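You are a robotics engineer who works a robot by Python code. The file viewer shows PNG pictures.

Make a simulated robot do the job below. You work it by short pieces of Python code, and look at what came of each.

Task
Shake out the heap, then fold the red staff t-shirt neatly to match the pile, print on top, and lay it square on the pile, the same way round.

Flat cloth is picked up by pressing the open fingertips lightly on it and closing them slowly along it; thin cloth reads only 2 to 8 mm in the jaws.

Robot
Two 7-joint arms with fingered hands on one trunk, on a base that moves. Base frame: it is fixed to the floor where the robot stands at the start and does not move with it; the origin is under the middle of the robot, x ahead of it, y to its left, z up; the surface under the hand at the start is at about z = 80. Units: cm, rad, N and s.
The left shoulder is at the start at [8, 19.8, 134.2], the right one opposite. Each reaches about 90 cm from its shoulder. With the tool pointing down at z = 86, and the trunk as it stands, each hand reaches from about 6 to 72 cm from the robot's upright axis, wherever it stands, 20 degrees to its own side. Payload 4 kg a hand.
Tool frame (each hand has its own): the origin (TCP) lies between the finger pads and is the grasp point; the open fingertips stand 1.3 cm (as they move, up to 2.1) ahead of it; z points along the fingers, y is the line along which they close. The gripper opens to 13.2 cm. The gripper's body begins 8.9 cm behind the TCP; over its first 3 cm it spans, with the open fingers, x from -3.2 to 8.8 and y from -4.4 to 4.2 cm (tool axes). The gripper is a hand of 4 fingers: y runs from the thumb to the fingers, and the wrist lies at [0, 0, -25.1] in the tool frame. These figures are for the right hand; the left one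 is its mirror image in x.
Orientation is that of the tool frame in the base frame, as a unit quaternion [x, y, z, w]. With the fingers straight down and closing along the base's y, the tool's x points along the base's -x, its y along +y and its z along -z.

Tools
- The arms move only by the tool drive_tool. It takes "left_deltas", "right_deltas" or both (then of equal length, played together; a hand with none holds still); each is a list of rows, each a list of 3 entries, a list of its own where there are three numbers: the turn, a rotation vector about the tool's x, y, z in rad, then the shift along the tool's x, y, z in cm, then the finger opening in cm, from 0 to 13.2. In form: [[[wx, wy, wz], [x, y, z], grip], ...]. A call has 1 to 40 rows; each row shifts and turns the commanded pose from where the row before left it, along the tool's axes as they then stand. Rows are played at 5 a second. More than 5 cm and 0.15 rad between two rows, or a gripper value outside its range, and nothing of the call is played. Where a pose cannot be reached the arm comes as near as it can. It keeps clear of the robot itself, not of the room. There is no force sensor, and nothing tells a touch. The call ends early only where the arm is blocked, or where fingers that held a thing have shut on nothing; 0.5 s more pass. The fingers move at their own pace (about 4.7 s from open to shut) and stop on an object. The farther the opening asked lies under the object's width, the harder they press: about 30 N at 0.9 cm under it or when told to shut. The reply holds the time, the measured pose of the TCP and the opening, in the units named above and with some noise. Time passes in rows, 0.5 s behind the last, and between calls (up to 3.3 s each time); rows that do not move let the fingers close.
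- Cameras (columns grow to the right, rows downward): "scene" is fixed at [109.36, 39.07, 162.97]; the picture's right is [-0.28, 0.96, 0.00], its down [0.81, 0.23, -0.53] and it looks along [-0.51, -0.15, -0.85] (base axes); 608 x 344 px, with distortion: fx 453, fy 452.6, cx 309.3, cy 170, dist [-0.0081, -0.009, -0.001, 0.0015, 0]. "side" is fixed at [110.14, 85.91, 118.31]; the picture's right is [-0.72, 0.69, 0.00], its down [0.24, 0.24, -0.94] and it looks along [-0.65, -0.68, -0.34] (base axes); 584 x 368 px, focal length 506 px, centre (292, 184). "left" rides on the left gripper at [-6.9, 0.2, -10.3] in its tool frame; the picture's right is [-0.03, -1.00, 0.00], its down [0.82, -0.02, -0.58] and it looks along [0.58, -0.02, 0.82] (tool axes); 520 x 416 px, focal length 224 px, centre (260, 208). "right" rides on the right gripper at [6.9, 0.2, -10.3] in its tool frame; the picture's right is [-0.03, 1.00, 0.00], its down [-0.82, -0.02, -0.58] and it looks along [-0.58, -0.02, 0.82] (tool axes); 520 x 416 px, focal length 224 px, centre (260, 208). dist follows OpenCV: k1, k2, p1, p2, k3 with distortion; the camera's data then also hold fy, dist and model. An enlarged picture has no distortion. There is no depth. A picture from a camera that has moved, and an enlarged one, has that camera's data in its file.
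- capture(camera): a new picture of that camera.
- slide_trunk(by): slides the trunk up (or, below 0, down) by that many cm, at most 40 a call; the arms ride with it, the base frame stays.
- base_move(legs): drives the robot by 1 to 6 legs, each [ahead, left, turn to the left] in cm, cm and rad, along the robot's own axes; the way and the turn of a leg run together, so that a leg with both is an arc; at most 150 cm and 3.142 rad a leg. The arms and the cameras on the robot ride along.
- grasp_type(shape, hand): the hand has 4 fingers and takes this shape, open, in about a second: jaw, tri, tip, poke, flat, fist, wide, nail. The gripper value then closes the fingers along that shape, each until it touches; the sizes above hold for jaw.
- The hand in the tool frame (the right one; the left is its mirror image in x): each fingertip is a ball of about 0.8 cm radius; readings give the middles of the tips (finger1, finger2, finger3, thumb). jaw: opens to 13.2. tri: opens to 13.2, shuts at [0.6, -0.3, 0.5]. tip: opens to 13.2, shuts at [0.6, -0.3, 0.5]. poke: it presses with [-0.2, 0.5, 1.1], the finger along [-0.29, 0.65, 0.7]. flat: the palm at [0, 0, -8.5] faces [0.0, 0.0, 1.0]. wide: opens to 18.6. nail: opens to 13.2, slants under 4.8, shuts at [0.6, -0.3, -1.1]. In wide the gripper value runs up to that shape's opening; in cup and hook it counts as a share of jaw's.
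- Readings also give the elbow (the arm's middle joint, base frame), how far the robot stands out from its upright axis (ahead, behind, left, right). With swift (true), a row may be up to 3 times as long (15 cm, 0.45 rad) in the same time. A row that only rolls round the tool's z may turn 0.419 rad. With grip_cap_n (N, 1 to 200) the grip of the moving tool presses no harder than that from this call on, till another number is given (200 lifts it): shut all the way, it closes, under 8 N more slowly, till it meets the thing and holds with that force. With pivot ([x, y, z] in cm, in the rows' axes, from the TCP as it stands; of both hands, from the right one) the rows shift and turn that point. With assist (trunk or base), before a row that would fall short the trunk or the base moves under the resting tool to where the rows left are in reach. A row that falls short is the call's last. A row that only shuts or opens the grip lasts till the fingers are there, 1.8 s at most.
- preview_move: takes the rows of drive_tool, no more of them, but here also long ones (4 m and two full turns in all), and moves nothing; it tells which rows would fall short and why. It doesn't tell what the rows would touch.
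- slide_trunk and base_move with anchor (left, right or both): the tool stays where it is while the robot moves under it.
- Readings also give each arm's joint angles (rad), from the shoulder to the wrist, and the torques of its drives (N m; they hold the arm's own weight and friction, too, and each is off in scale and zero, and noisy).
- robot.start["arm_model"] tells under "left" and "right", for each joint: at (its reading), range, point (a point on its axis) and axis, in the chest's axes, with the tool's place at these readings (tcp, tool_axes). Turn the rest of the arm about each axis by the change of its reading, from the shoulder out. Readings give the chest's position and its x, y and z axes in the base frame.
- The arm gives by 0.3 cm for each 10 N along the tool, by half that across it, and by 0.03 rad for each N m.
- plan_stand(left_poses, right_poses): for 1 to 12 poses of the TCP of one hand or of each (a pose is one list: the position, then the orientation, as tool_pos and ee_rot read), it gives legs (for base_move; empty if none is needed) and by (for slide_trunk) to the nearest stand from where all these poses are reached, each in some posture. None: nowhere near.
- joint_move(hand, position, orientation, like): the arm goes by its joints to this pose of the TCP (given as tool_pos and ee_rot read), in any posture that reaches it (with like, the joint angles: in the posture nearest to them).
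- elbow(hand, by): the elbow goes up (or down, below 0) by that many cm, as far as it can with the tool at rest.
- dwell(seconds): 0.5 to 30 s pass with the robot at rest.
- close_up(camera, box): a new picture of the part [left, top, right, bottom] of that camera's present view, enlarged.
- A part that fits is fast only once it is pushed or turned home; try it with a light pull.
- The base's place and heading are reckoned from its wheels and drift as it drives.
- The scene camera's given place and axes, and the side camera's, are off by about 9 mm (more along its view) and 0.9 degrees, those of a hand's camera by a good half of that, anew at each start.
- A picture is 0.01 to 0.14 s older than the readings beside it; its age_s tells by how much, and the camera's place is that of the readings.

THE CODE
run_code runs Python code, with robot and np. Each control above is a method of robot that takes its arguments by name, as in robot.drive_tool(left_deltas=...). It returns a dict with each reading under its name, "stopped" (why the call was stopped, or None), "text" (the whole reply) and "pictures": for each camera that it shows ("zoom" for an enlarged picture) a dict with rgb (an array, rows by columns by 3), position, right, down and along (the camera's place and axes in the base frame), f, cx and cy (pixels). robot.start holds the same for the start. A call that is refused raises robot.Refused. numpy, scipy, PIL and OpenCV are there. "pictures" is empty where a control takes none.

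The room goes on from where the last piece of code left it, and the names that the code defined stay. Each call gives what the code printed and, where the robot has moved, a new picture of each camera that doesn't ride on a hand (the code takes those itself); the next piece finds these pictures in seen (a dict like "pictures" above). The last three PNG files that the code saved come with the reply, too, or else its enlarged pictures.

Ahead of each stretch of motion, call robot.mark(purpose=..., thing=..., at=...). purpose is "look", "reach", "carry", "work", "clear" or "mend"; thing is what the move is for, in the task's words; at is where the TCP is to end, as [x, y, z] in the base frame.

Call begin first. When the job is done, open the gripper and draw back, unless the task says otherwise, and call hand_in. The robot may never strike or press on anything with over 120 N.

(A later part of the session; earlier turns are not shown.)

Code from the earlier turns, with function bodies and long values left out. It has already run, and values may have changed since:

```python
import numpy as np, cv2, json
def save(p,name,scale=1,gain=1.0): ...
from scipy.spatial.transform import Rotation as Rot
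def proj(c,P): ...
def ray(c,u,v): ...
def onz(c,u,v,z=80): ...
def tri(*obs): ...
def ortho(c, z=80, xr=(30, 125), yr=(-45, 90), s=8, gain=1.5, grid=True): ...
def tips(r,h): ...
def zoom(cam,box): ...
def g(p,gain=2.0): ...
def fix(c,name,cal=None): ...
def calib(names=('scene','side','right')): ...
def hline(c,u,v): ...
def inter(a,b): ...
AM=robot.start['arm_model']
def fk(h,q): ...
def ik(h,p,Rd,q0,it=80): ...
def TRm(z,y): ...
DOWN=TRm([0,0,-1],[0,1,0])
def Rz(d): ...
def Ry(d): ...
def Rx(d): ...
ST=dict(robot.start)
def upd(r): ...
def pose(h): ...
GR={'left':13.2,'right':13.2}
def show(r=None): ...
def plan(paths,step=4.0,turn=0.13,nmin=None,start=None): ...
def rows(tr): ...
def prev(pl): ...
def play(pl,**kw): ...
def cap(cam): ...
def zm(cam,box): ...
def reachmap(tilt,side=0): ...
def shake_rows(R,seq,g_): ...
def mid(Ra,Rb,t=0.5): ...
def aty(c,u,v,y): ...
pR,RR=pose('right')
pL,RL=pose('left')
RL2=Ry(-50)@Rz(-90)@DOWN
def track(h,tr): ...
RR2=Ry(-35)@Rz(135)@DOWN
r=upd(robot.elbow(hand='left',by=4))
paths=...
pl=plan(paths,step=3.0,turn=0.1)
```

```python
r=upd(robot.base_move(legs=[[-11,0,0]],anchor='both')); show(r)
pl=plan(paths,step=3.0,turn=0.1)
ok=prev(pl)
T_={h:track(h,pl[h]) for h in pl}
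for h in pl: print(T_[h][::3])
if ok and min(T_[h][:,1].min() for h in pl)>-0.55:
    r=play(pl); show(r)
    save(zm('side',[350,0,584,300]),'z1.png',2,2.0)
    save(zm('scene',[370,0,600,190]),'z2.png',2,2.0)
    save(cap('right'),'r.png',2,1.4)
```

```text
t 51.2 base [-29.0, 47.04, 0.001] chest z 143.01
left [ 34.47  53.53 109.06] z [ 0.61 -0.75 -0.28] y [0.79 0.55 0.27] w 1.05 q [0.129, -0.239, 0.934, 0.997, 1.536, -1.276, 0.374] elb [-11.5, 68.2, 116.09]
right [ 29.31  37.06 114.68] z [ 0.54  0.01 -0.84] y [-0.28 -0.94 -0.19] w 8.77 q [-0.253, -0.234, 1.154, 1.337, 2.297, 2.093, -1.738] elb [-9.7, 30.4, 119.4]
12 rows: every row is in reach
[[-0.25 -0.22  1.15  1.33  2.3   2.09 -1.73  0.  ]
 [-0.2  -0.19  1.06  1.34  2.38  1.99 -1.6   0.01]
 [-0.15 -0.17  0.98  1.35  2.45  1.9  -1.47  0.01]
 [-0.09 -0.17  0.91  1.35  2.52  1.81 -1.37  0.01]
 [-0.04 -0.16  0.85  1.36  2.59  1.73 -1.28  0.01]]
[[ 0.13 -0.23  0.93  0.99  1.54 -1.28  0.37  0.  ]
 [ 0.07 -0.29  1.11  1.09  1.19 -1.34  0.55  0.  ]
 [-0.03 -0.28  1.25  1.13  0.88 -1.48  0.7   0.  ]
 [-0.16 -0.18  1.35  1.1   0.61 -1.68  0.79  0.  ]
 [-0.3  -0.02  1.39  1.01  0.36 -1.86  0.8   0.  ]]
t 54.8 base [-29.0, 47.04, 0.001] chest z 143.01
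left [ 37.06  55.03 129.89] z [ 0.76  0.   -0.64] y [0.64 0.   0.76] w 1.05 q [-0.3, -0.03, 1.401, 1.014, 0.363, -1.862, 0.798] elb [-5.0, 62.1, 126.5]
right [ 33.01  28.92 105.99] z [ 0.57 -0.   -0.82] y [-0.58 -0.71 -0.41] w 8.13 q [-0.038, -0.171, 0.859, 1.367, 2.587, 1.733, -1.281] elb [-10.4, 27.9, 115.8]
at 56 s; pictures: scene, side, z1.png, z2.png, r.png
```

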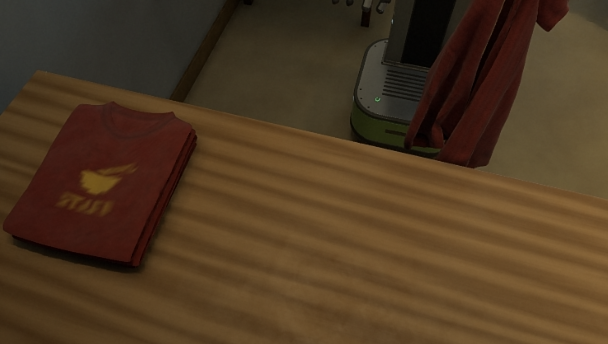

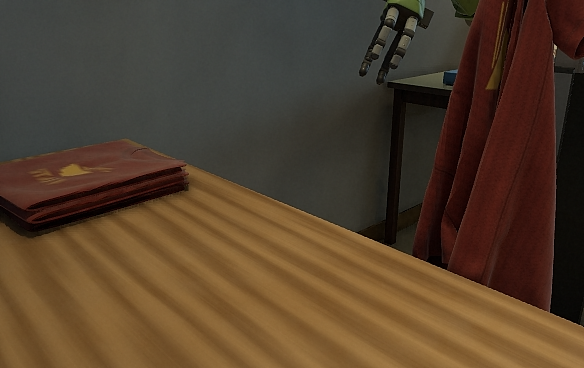

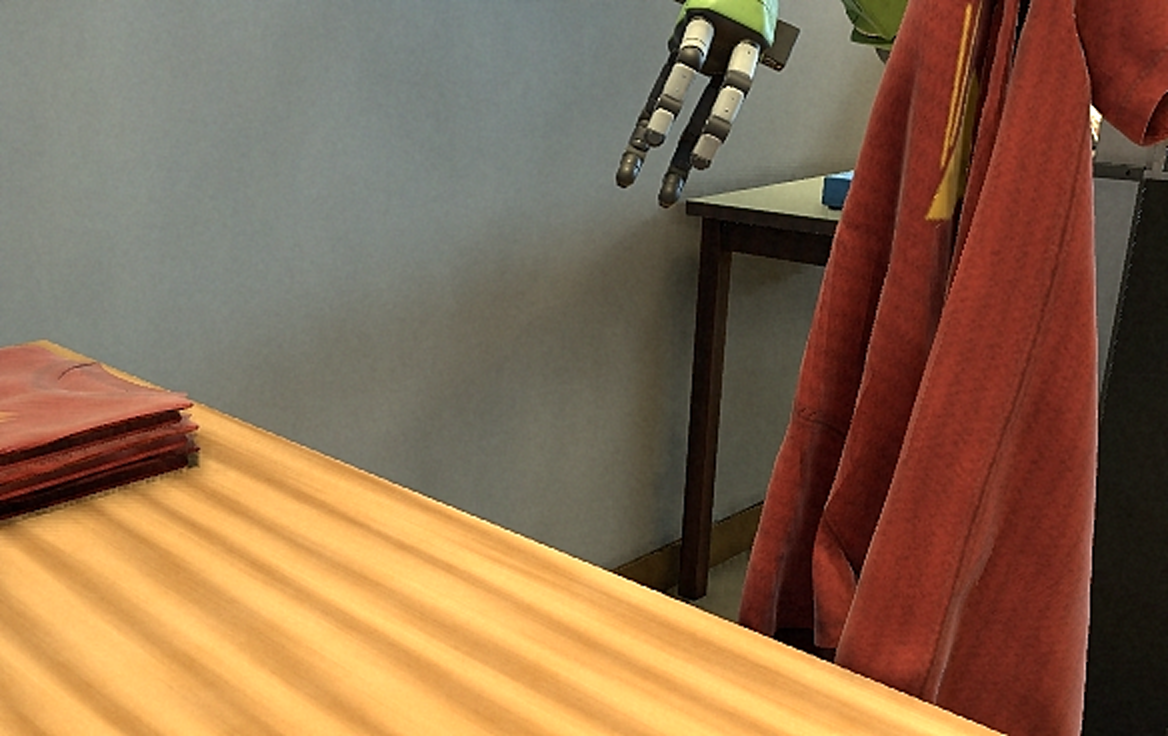

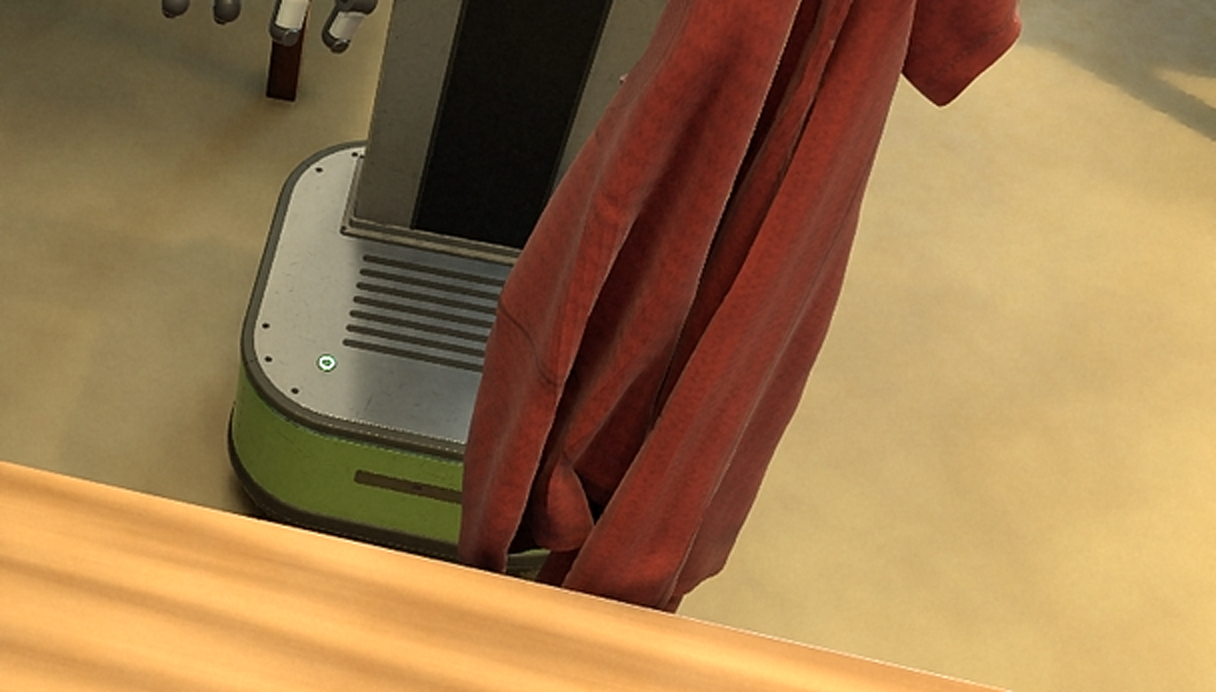

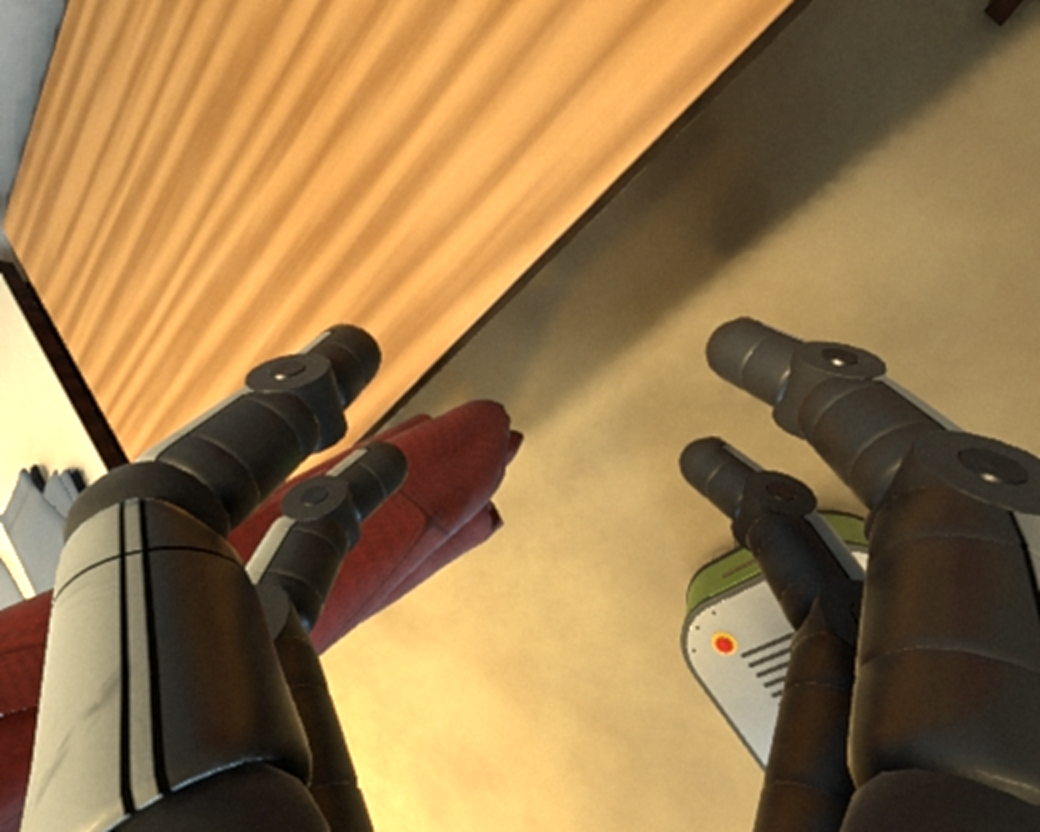

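```python
Rz_=zm('right',[160,200,280,320]); save(Rz_,'z1.png',2,1.8)
Zs=zm('side',[400,140,480,230]); save(Zs,'z2.png',2,2.2)
Zc=zm('scene',[390,50,480,130]); save(Zc,'z3.png',2,2.0)
```

```text
at 58 s; pictures: z1.png, z2.png, z3.png
```

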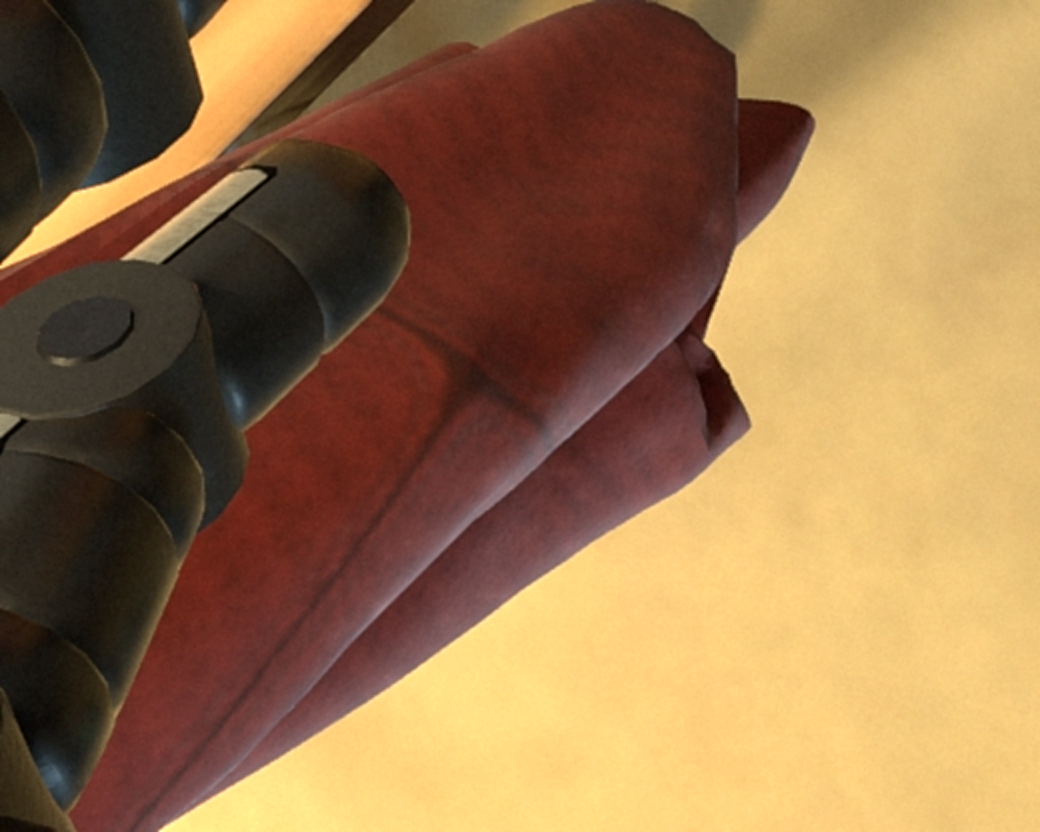

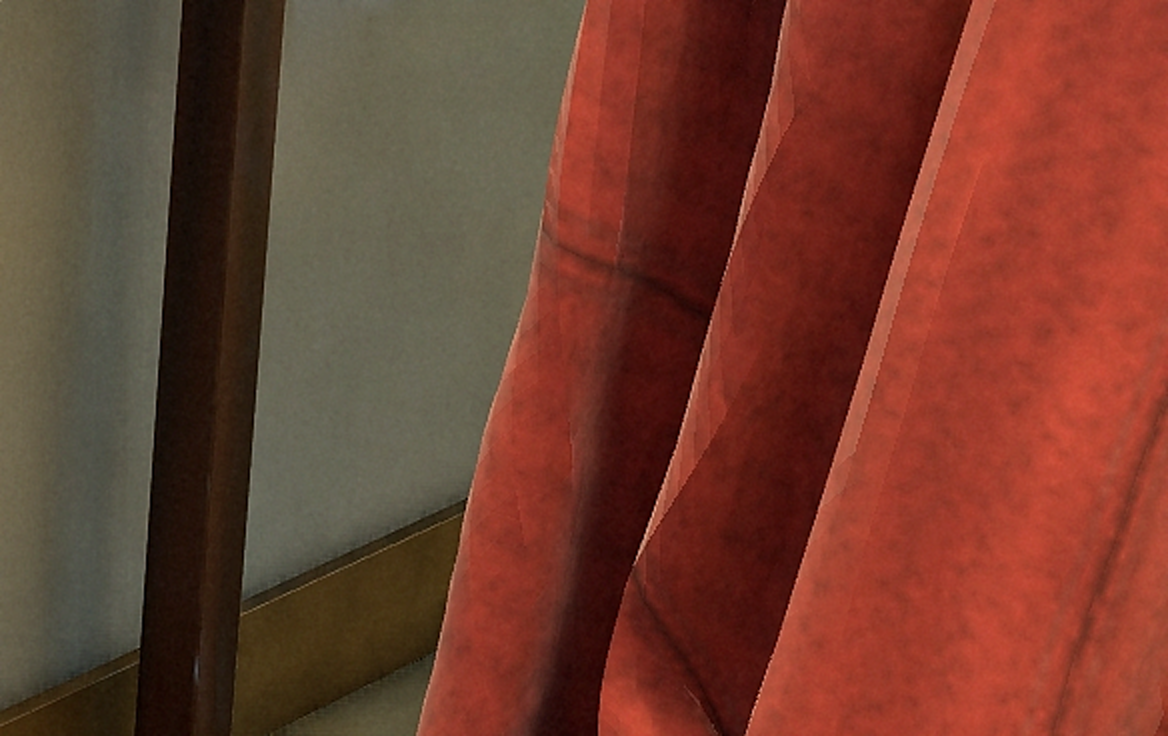

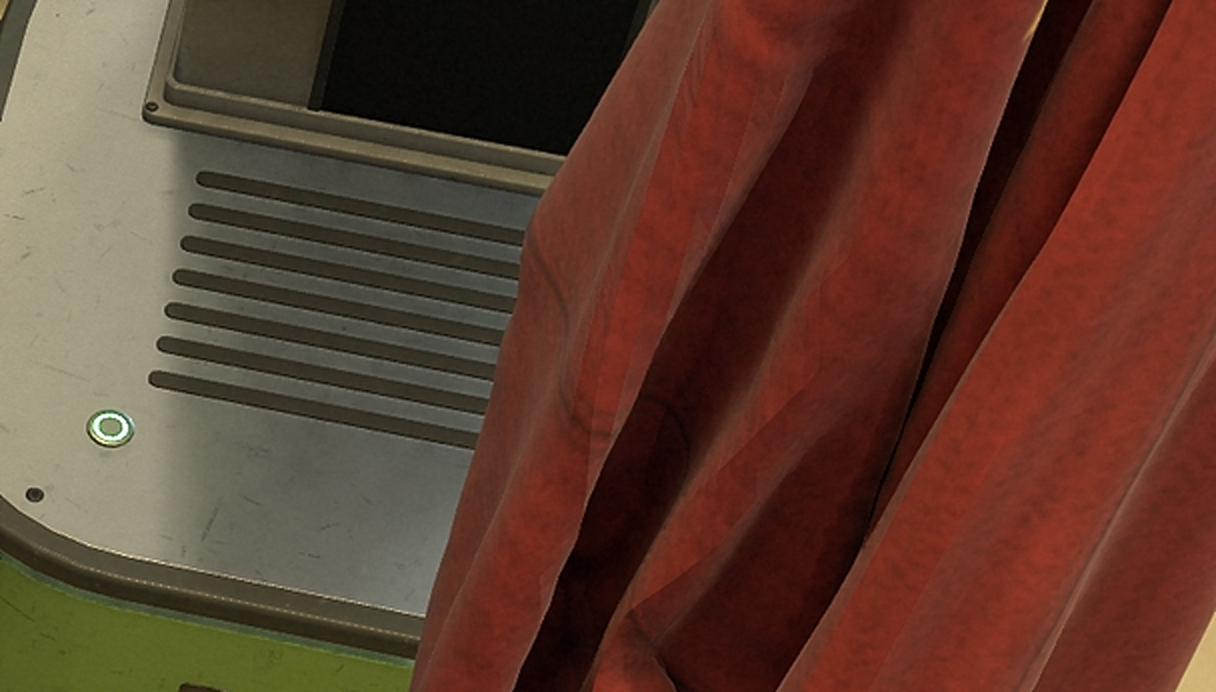

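```python
print('tip',tri((Rz_,237.5,187.5),(Zc,263,117)))
print('ridge',tri((Zs,307,132),(Zc,301,217)))
print('ridge0',tri((Zs,273,118),(Zc,286,205)))
print('valley',tri((Zs,345,152),(Zc,335,205)))
def atz(c,u,v,z): return onz(c,u,v,z)
for z in (85,86,87): print(z,onz(Rz_,237.5,187.5,z),onz(Rz_,276,218,z),onz(Rz_,190,155,z),onz(Zc,263,117,z),onz(Zc,284,160,z))
```

```text
tip (array([35.18, 45.6 , 92.09]), [np.float64(0.31738650996448564), np.float64(0.3173865099644812)])
ridge (array([41.33, 48.11, 92.09]), [np.float64(0.2414021474384247), np.float64(0.24140214743842378)])
ridge0 (array([41.6 , 47.06, 92.64]), [np.float64(0.06049318668935288), np.float64(0.06049318668936337)])
valley (array([40.03, 49.42, 91.52]), [np.float64(0.15661722292940408), np.float64(0.15661722292941044)])
85 [36.04 52.1  85.  ] [33.54 51.13 85.  ] [39.06 53.55 85.  ] [28.23 45.99 85.  ] [31.1  47.48 85.  ]
86 [35.9  51.24 86.  ] [33.47 50.3  86.  ] [38.83 52.64 86.  ] [29.26 45.9  86.  ] [32.09 47.37 86.  ]
87 [35.76 50.37 87.  ] [33.41 49.46 87.  ] [38.6  51.73 87.  ] [30.28 45.81 87.  ] [33.08 47.26 87.  ]
at 58 s; pictures: none, as the robot has not moved
```

```python
rng=np.random.default_rng(0)
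def sols(h,p,R,C=None,n=24,head=0):
    C=np.array(ST['chest position']) if C is None else np.array(C); A=Rz(head)
    lo,hi=np.array(AM[h]['range']).T; out={}
    for i in range(n):
        q0=np.r_[0,0.1,0.8,0.9,rng.uniform(-2.8,2.8,3)]
        q,e=ik(h,A.T@(np.array(p)-C),A.T@R,q0,60)
        if e<0.1:
            k=(np.sign(q[5]),round(q[4]/1.5)); m=np.minimum(q-lo,hi-q).min()
            if k not in out or m>out[k][1]: out[k]=(q,m)
    return list(out.values())
C=np.array(ST['chest position'])
for dz in (0,-8):
  for zt in ([0.3,0.9,-0.3],[0.5,0.8,-0.3]):
    for sg in (1,-1):
        R=TRm(zt,sg*np.array([zt[1],-zt[0],0]))
        print(dz,zt,sg,[(np.round(q,2).tolist(),round(m,2)) for q,m in sols('right',[35,46.5,92],R,C+[0,0,dz])])
for sg in (1,-1):
    print('hold',sg,[(np.round(q,2).tolist(),round(m,2)) for q,m in sols('right',[37,28,120],Ry(-50)@Rz(-90*sg)@DOWN)])
```

```text
0 [0.3, 0.9, -0.3] 1 []
0 [0.3, 0.9, -0.3] -1 []
0 [0.5, 0.8, -0.3] 1 [([0.03, 0.28, 0.23, 0.69, 1.75, -1.14, 0.07], np.float64(0.65)), ([0.03, 0.25, 0.34, 0.58, -1.99, 1.14, 2.55], np.float64(0.45))]
0 [0.5, 0.8, -0.3] -1 [([0.03, 0.25, 0.66, 0.08, 1.89, -1.13, 2.95], np.float64(0.05)), ([0.03, 0.37, 0.01, 0.86, -2.04, 1.15, -0.52], np.float64(0.46))]
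-8 [0.3, 0.9, -0.3] 1 [([0.07, 0.34, 0.35, 0.7, 1.75, -1.53, 0.35], np.float64(0.67)), ([0.07, 0.31, 0.45, 0.61, -2.28, 1.52, 2.57], np.float64(0.43)), ([0.07, 0.29, 0.78, 0.11, -2.2, 1.47, 2.41], np.float64(0.07))]
-8 [0.3, 0.9, -0.3] -1 [([0.07, 0.28, 0.72, 0.24, -2.22, 1.48, -0.68], np.float64(0.2)), ([0.07, 0.31, 0.43, 0.63, -2.28, 1.52, -0.56], np.float64(0.58)), ([0.07, 0.56, -0.18, 1.08, 1.74, -1.55, -2.72], np.float64(0.28))]
-8 [0.5, 0.8, -0.3] 1 [([0.03, 0.51, -0.45, 1.49, -2.26, 1.25, 2.95], np.float64(0.01)), ([0.03, 0.02, 0.62, 0.8, 1.62, -1.21, 0.37], np.float64(0.77)), ([0.03, -0.06, 0.97, 0.4, -2.1, 1.17, 2.71], np.float64(0.29))]
-8 [0.5, 0.8, -0.3] -1 [([0.03, 0.23, 0.09, 1.21, 1.57, -1.24, -2.65], np.float64(0.35)), ([0.03, 0.02, 0.62, 0.8, -2.19, 1.21, -0.29], np.float64(0.67)), ([0.03, 0.23, 0.1, 1.21, -2.26, 1.24, -0.2], np.float64(0.55))]
hold 1 [([-0.02, -0.04, 0.88, 1.5, 0.53, -1.76, 0.56], np.float64(0.78)), ([-0.02, -0.4, 1.56, 0.92, 2.71, 1.44, 2.74], np.float64(0.09))]
hold -1 [([-0.02, 0.05, 0.71, 1.62, 0.56, -1.82, -2.56], np.float64(0.45)), ([-0.02, 0.1, 0.61, 1.69, 2.54, 1.86, -0.58], np.float64(0.32))]
at 58 s; pictures: none, as the robot has not moved
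```

```python
zR=np.array([0.5,0.82,-0.27]); zR/=np.linalg.norm(zR); RRg=TRm(zR,[0.82,-0.5,0])
pre=np.array([24.5,38.5,95])
C=np.array(ST['chest position'])
q1,e=ik('right',pre-C,RRg,[0.1,0.1,0.5,0.8,1.7,-1.2,0.1]); print(q1,e)
q0=np.array(ST['right_joint angles'])
for t in np.linspace(0,1,7): print(fk('right',q0+(q1-q0)*t)[0]+C)
robot.mark(purpose='reach',thing="t-shirt's right shoulder",at=[30,49,92])
r=upd(robot.joint_move(hand='right',position=pre.tolist(),orientation=Rot.from_matrix(RRg).as_quat().tolist(),like=q1.tolist())); show(r)
pl=plan({'left':[([37,55,130],Rz(-42)@RL2,0)]},turn=0.1)
if prev(pl):
    print(track('left',pl['left'])[-1])
    r=play(pl); show(r)
R2=cap('right'); save(R2,'r.png',2,1.5)
```

```text
[ 0.28 -0.25  0.61  0.97  1.79 -1.49  0.27] 0.0026924823249780566
[ 32.92  28.84 106.39]
[ 38.11  18.9  108.77]
[ 41.05  14.86 113.26]
[ 42.21  17.49 115.83]
[ 40.84  24.78 113.42]
[ 35.28  33.03 105.64]
[24.5 38.5 95. ]
t 62.6 base [-29.0, 47.04, 0.001] chest z 143.29
left [ 37.06  55.04 129.91] z [ 0.76  0.   -0.64] y [0.64 0.   0.76] w 1.05 q [-0.3, -0.035, 1.398, 1.018, 0.36, -1.855, 0.794] elb [-5.1, 62.1, 126.6]
right [24.53 38.48 95.  ] z [ 0.5   0.82 -0.27] y [ 0.85 -0.52 -0.  ] w 8.09 q [0.286, -0.211, 0.515, 1.052, 1.784, -1.501, 0.295] elb [-16.2, 26.1, 111.9]
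8 rows: every row is in reach
[ 0.02  0.1   1.36  0.86  1.19 -1.94  0.1   0.  ]
t 64.7 base [-29.0, 47.04, 0.001] chest z 143.29
left [ 37.02  55.04 130.05] z [ 0.57 -0.51 -0.64] y [ 0.48 -0.43  0.77] w 1.05 q [0.023, 0.082, 1.374, 0.862, 1.19, -1.948, 0.108] elb [-2.5, 67.4, 128.2]
right [24.54 38.56 95.01] z [ 0.5   0.82 -0.27] y [ 0.85 -0.52 -0.  ] w 8.09 q [0.286, -0.213, 0.515, 1.054, 1.782, -1.501, 0.297] elb [-16.2, 26.1, 111.9]
at 65 s; pictures: scene, side, r.png
```

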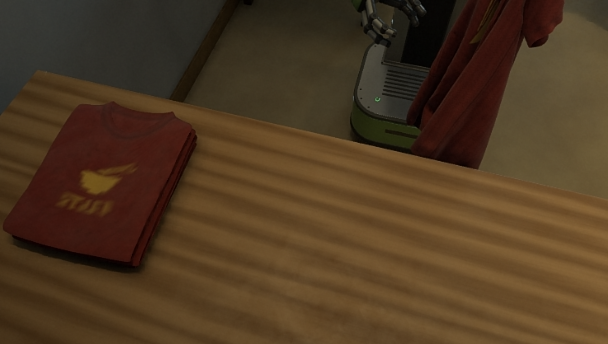

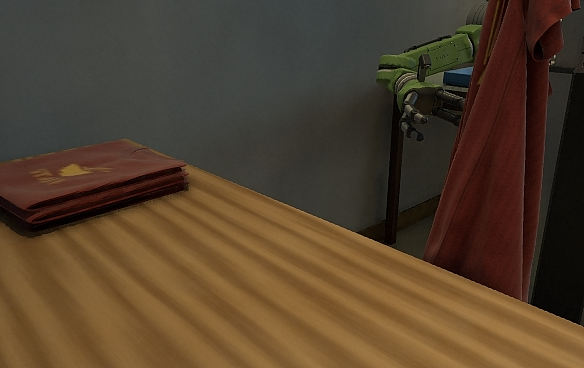

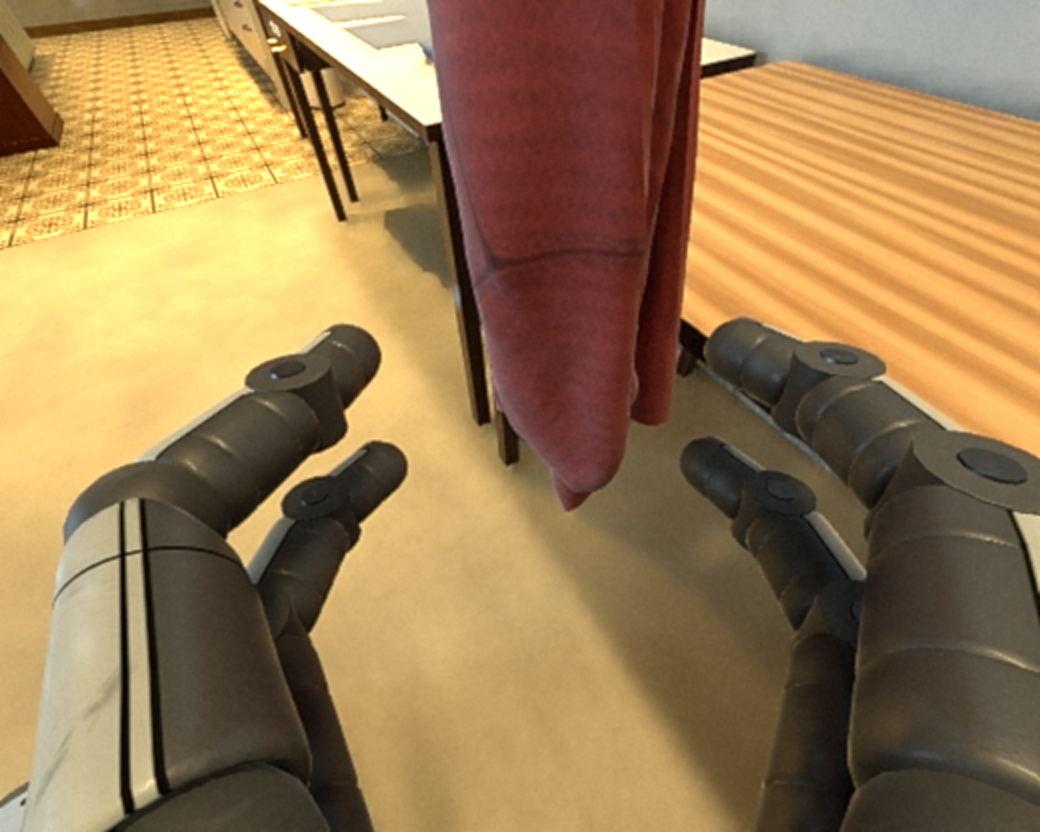

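```python
Rz_=zm('right',[215,85,345,189]); save(Rz_,'z1.png',2,1.8)
Zs=zm('side',[420,120,500,200]); save(Zs,'z2.png',2,2.2)
Zc=zm('scene',[400,40,480,110]); save(Zc,'z3.png',2,2.0)
R2=cap('right')
for z in (91,92,93): print(z,onz(R2,246,132,z),onz(R2,239,145,z),onz(R2,285,126,z),onz(R2,320,127,z))
```

```text
91 [30.1  51.64 91.  ] [28.35 49.98 91.  ] [34.27 50.29 91.  ] [37.31 48.01 91.  ]
92 [29.37 50.2  92.  ] [27.76 48.66 92.  ] [33.23 48.94 92.  ] [36.05 46.84 92.  ]
93 [28.64 48.75 93.  ] [27.16 47.34 93.  ] [32.19 47.6  93.  ] [34.78 45.66 93.  ]
at 66 s; pictures: z1.png, z2.png, z3.png
```

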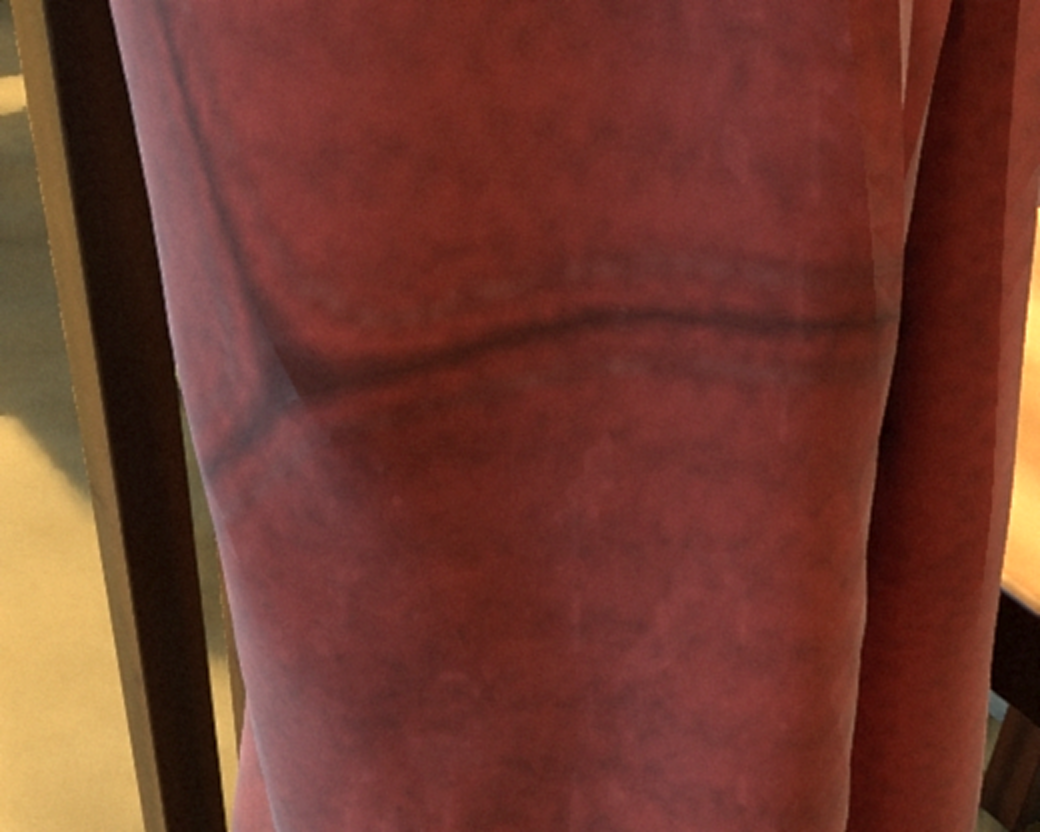

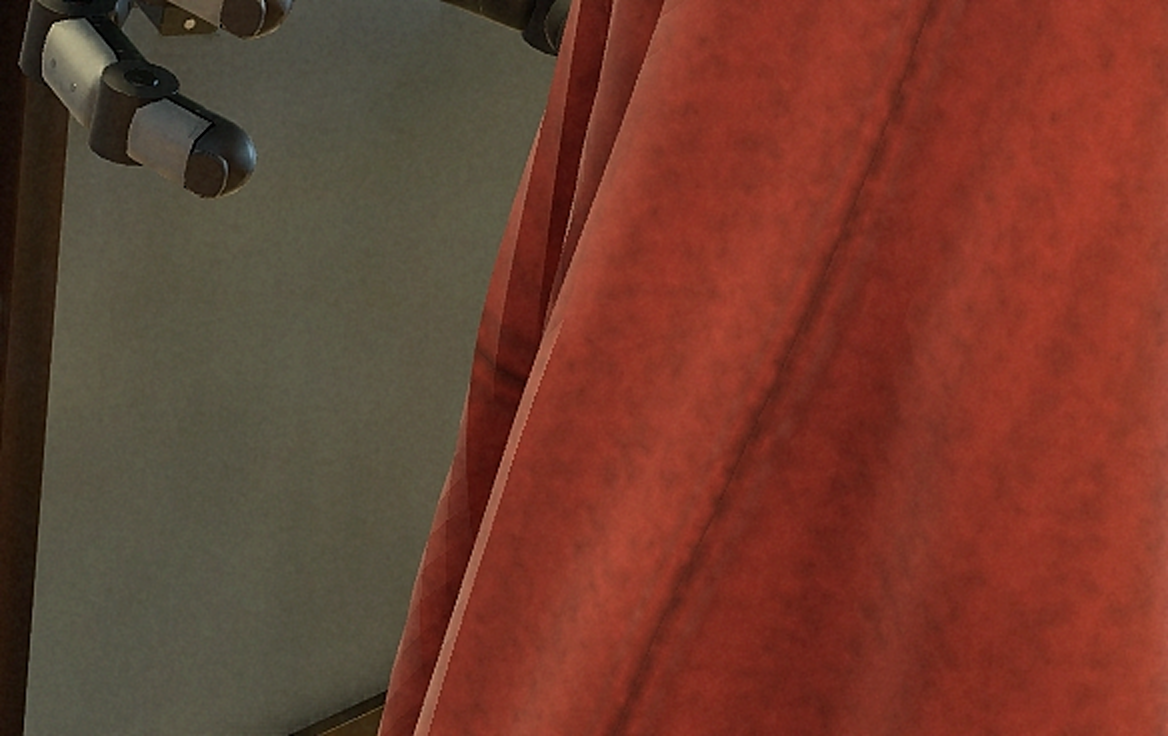

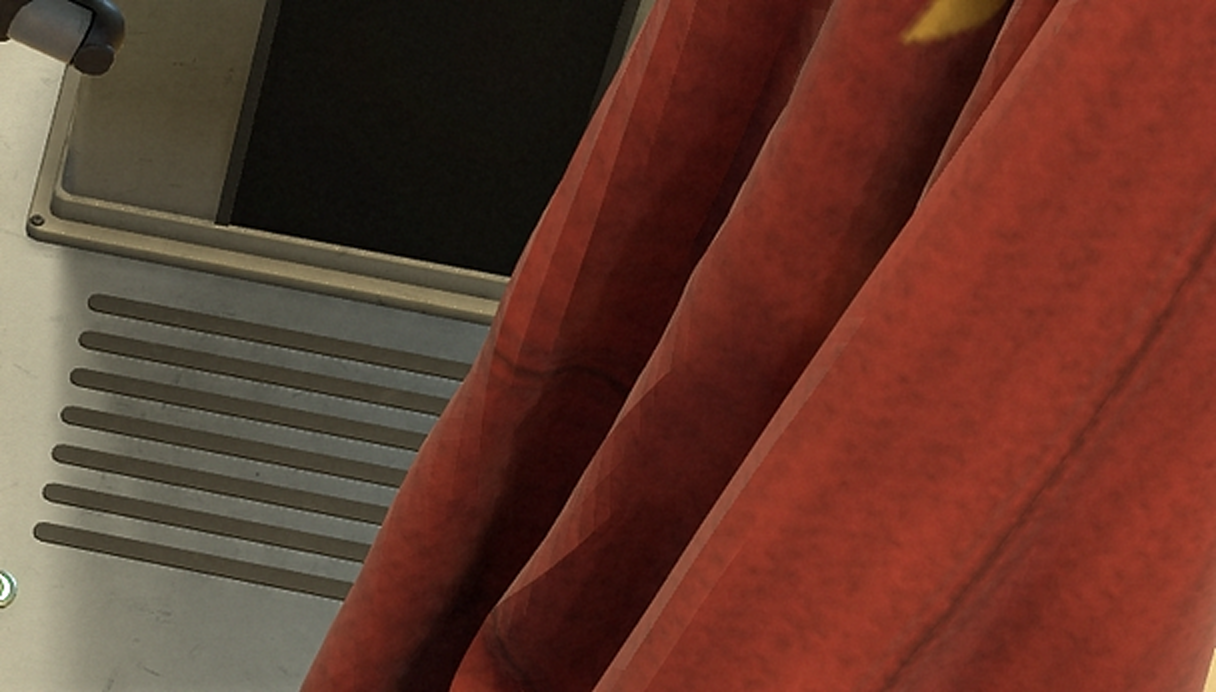

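```python
zR=np.array([0.62,0.74,-0.25]); zR/=np.linalg.norm(zR); RRg=TRm(zR,[0.74,-0.62,0])
tip=np.array([29.5,50.1,92.2]); G2=tip+1.2*zR+[0,0,0.3]
pl=plan({'right':[(G2-4*zR,RRg,4.8),(G2,RRg,4.5)]},step=[2.5,1.5],turn=0.1)
if prev(pl):
    r=play(pl); show(r)
    save(zm('right',[160,80,360,280]),'z1.png',2,1.8)
```

```text
7 rows: every row is in reach
t 68.8 base [-29.0, 47.04, 0.001] chest z 143.29
left [ 36.97  55.04 130.04] z [ 0.57 -0.51 -0.64] y [ 0.48 -0.43  0.77] w 1.05 q [0.021, 0.079, 1.375, 0.864, 1.189, -1.948, 0.11] elb [-2.5, 67.4, 128.2]
right [30.25 50.94 92.15] z [ 0.62  0.74 -0.25] y [ 0.77 -0.64  0.  ] w 4.49 q [-0.133, -0.045, 0.36, 0.932, 1.775, -0.831, 0.003] elb [-13.1, 28.6, 111.7]
at 69 s; pictures: scene, side, z1.png
```

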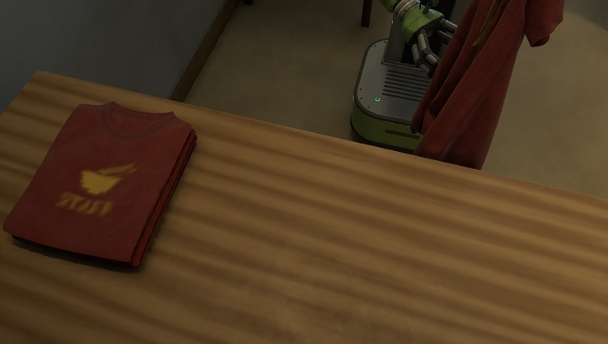

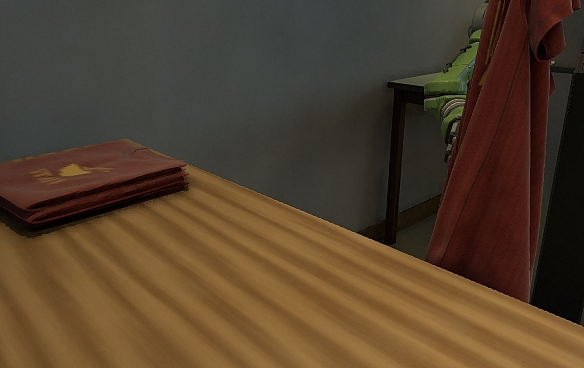

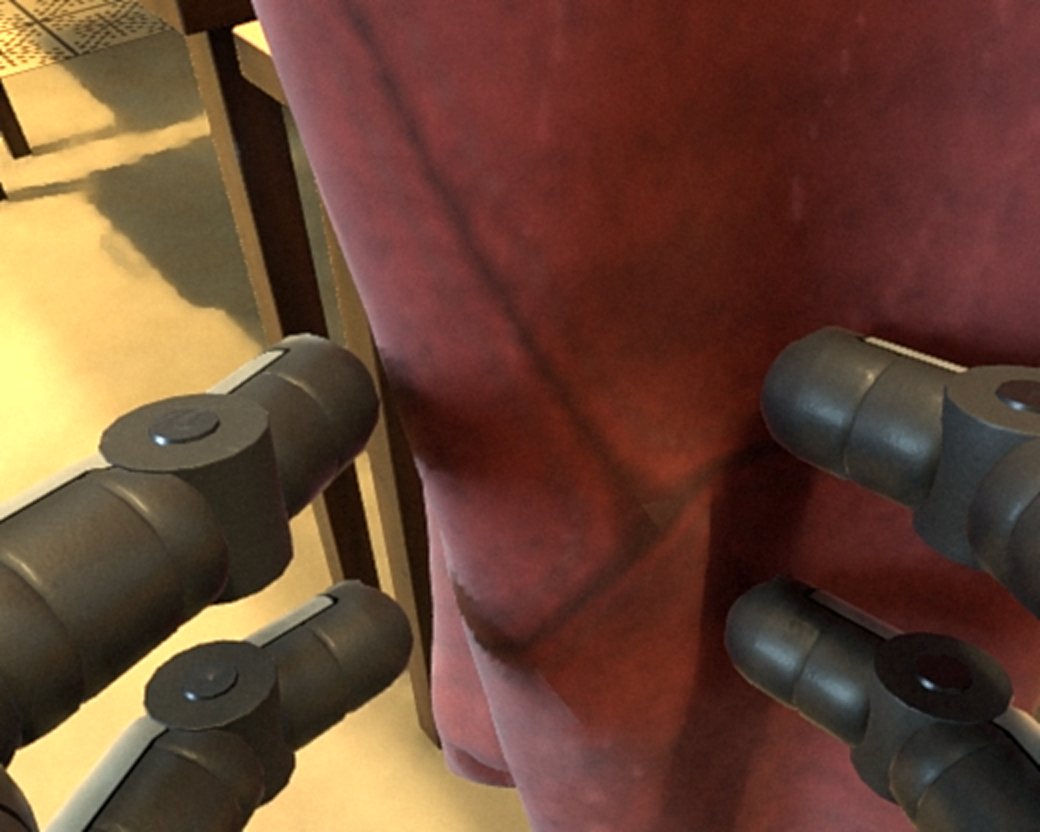

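```python
pl=plan({'right':[(G2+0.9*zR,RRg,4.4),(None,None,0)]},step=1.0,nmin=[1,8])
r=play(pl); r=upd(robot.drive_tool(right_deltas=[[[0,0,0],[0,0,0],0]])); show(r); print(ST['right_fingertips'])
save(zm('right',[160,80,360,280]),'z1.png',2,1.8)
save(zm('left',[130,60,390,320]),'z2.png',2,1.8)
```

```text
t 74.0 base [-29.0, 47.04, 0.001] chest z 143.29
left [ 36.96  55.03 130.05] z [ 0.57 -0.51 -0.64] y [ 0.48 -0.43  0.77] w 1.05 q [0.021, 0.079, 1.375, 0.866, 1.189, -1.948, 0.11] elb [-2.5, 67.4, 128.2]
right [30.78 51.62 92.  ] z [ 0.62  0.75 -0.25] y [ 0.77 -0.64 -0.01] w 1.26 q [-0.148, -0.014, 0.347, 0.904, 1.78, -0.817, 0.002] elb [-12.4, 28.8, 111.8]
[[1.82, 0.67, 0.2], [-1.76, 0.73, 0.18], [-1.86, -0.81, 0.14], [1.77, -0.93, 0.3]]
at 74 s; pictures: scene, side, z1.png, z2.png
```

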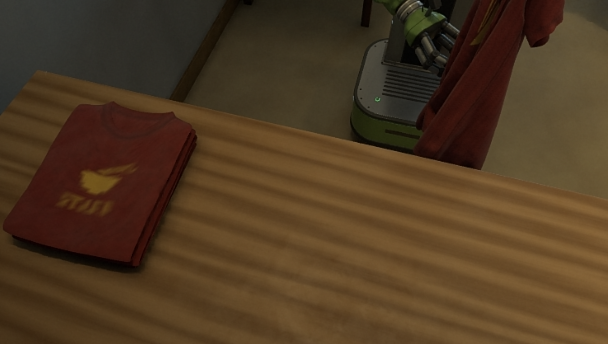

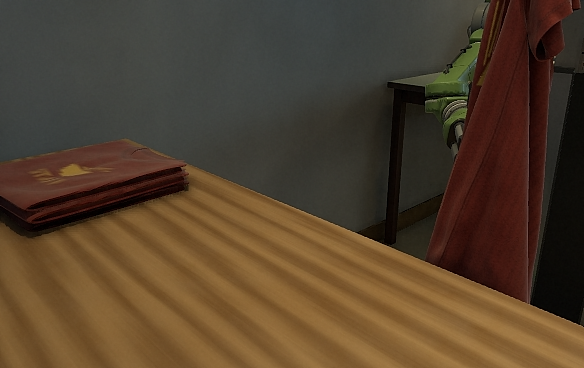

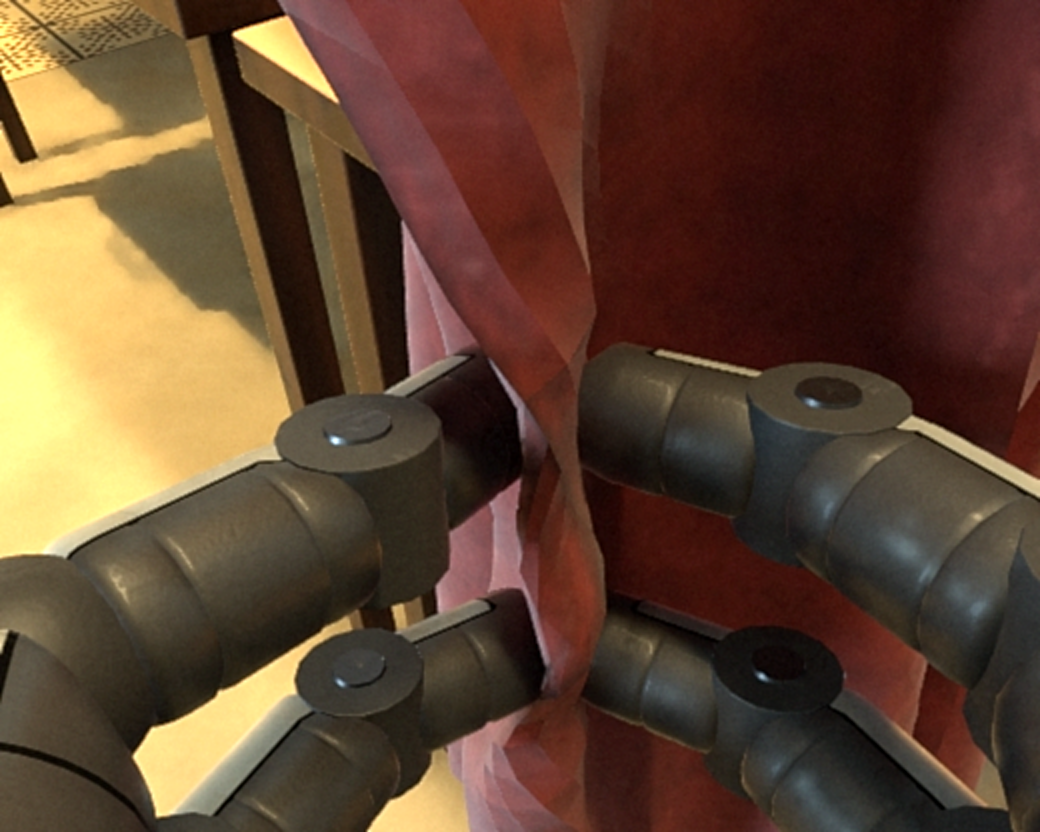

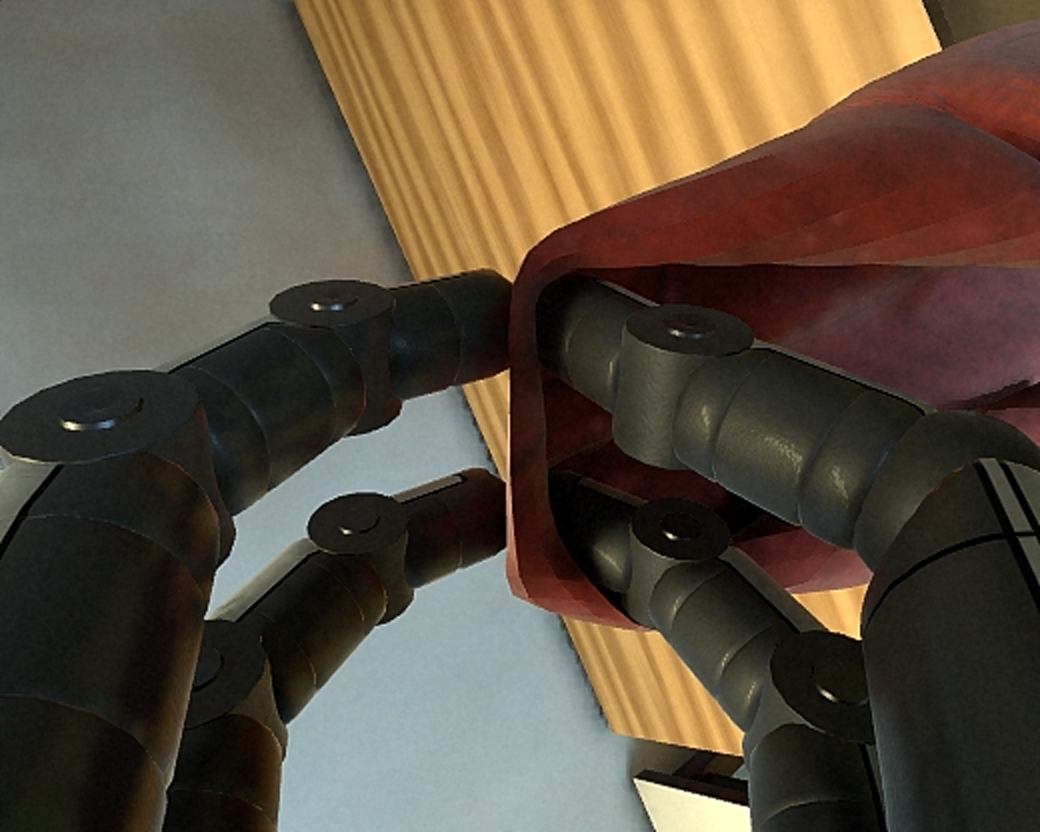

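```python
pL,RLc=pose('left'); pR,RRc=pose('right')
HOLD=Ry(-35)@Rz(-90)@DOWN
m0=(pL+pR)/2; d0=(pL-pR); n0=np.linalg.norm(d0); d0/=n0
m1=np.array([35,50,112.]); d1=np.array([0,1.,0])
wl=[];wr=[]
for t in (0.25,0.5,0.75,1):
    d=(1-t)*d0+t*d1; d/=np.linalg.norm(d); m=m0+(m1-m0)*t; L_=(n0-1.5)+(40-(n0-1.5))*t**2
    wl.append((m+d*L_/2,mid(RLc,HOLD,t),0)); wr.append((m-d*L_/2,mid(RRc,HOLD,t),0))
pl=plan({'left':wl,'right':wr},step=3,turn=0.1)
ok=prev(pl); T_={h:track(h,pl[h]) for h in pl}
for h in pl: print(T_[h][::4])
if ok and min(T_[h][:,1].min() for h in pl)>-0.55:
    robot.mark(purpose='work',thing='shake out the t-shirt: spread it by both shoulders',at=[35,30,112])
    r=play(pl); show(r)
    save(zm('side',[300,0,584,300]),'z1.png',2,2.0)
    save(zm('scene',[330,0,608,190]),'z2.png',2,2.0)
```

```text
14 rows: every row is in reach
[[ 0.02  0.09  1.36  0.86  1.19 -1.94  0.1   0.  ]
 [ 0.07  0.02  1.4   0.89  1.07 -1.96  0.23  0.03]
 [ 0.13 -0.09  1.38  0.95  0.92 -1.91  0.28  0.  ]
 [ 0.11 -0.19  1.3   1.01  0.7  -1.78  0.38  0.  ]]
[[-0.15 -0.    0.34  0.89  1.79 -0.81 -0.01  0.  ]
 [-0.03 -0.2   0.66  1.04  1.19 -1.02  0.39  0.  ]
 [ 0.05 -0.25  0.89  1.14  0.89 -1.38  0.56  0.  ]
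 [-0.   -0.19  1.05  1.17  0.67 -1.71  0.63  0.  ]]
t 77.8 base [-29.0, 47.04, 0.001] chest z 143.29
left [ 35.06  70.06 112.05] z [ 0.57  0.   -0.82] y [ 0.82 -0.    0.57] w 1.05 q [0.072, -0.213, 1.25, 1.03, 0.576, -1.745, 0.471] elb [-8.2, 67.9, 121.4]
right [ 34.83  30.06 112.09] z [ 0.58 -0.   -0.82] y [0.82 0.   0.58] w 1.22 q [-0.065, -0.194, 1.187, 1.101, 0.513, -1.782, 0.609] elb [-8.2, 28.3, 120.7]
at 78 s; pictures: scene, side, z1.png, z2.png
```

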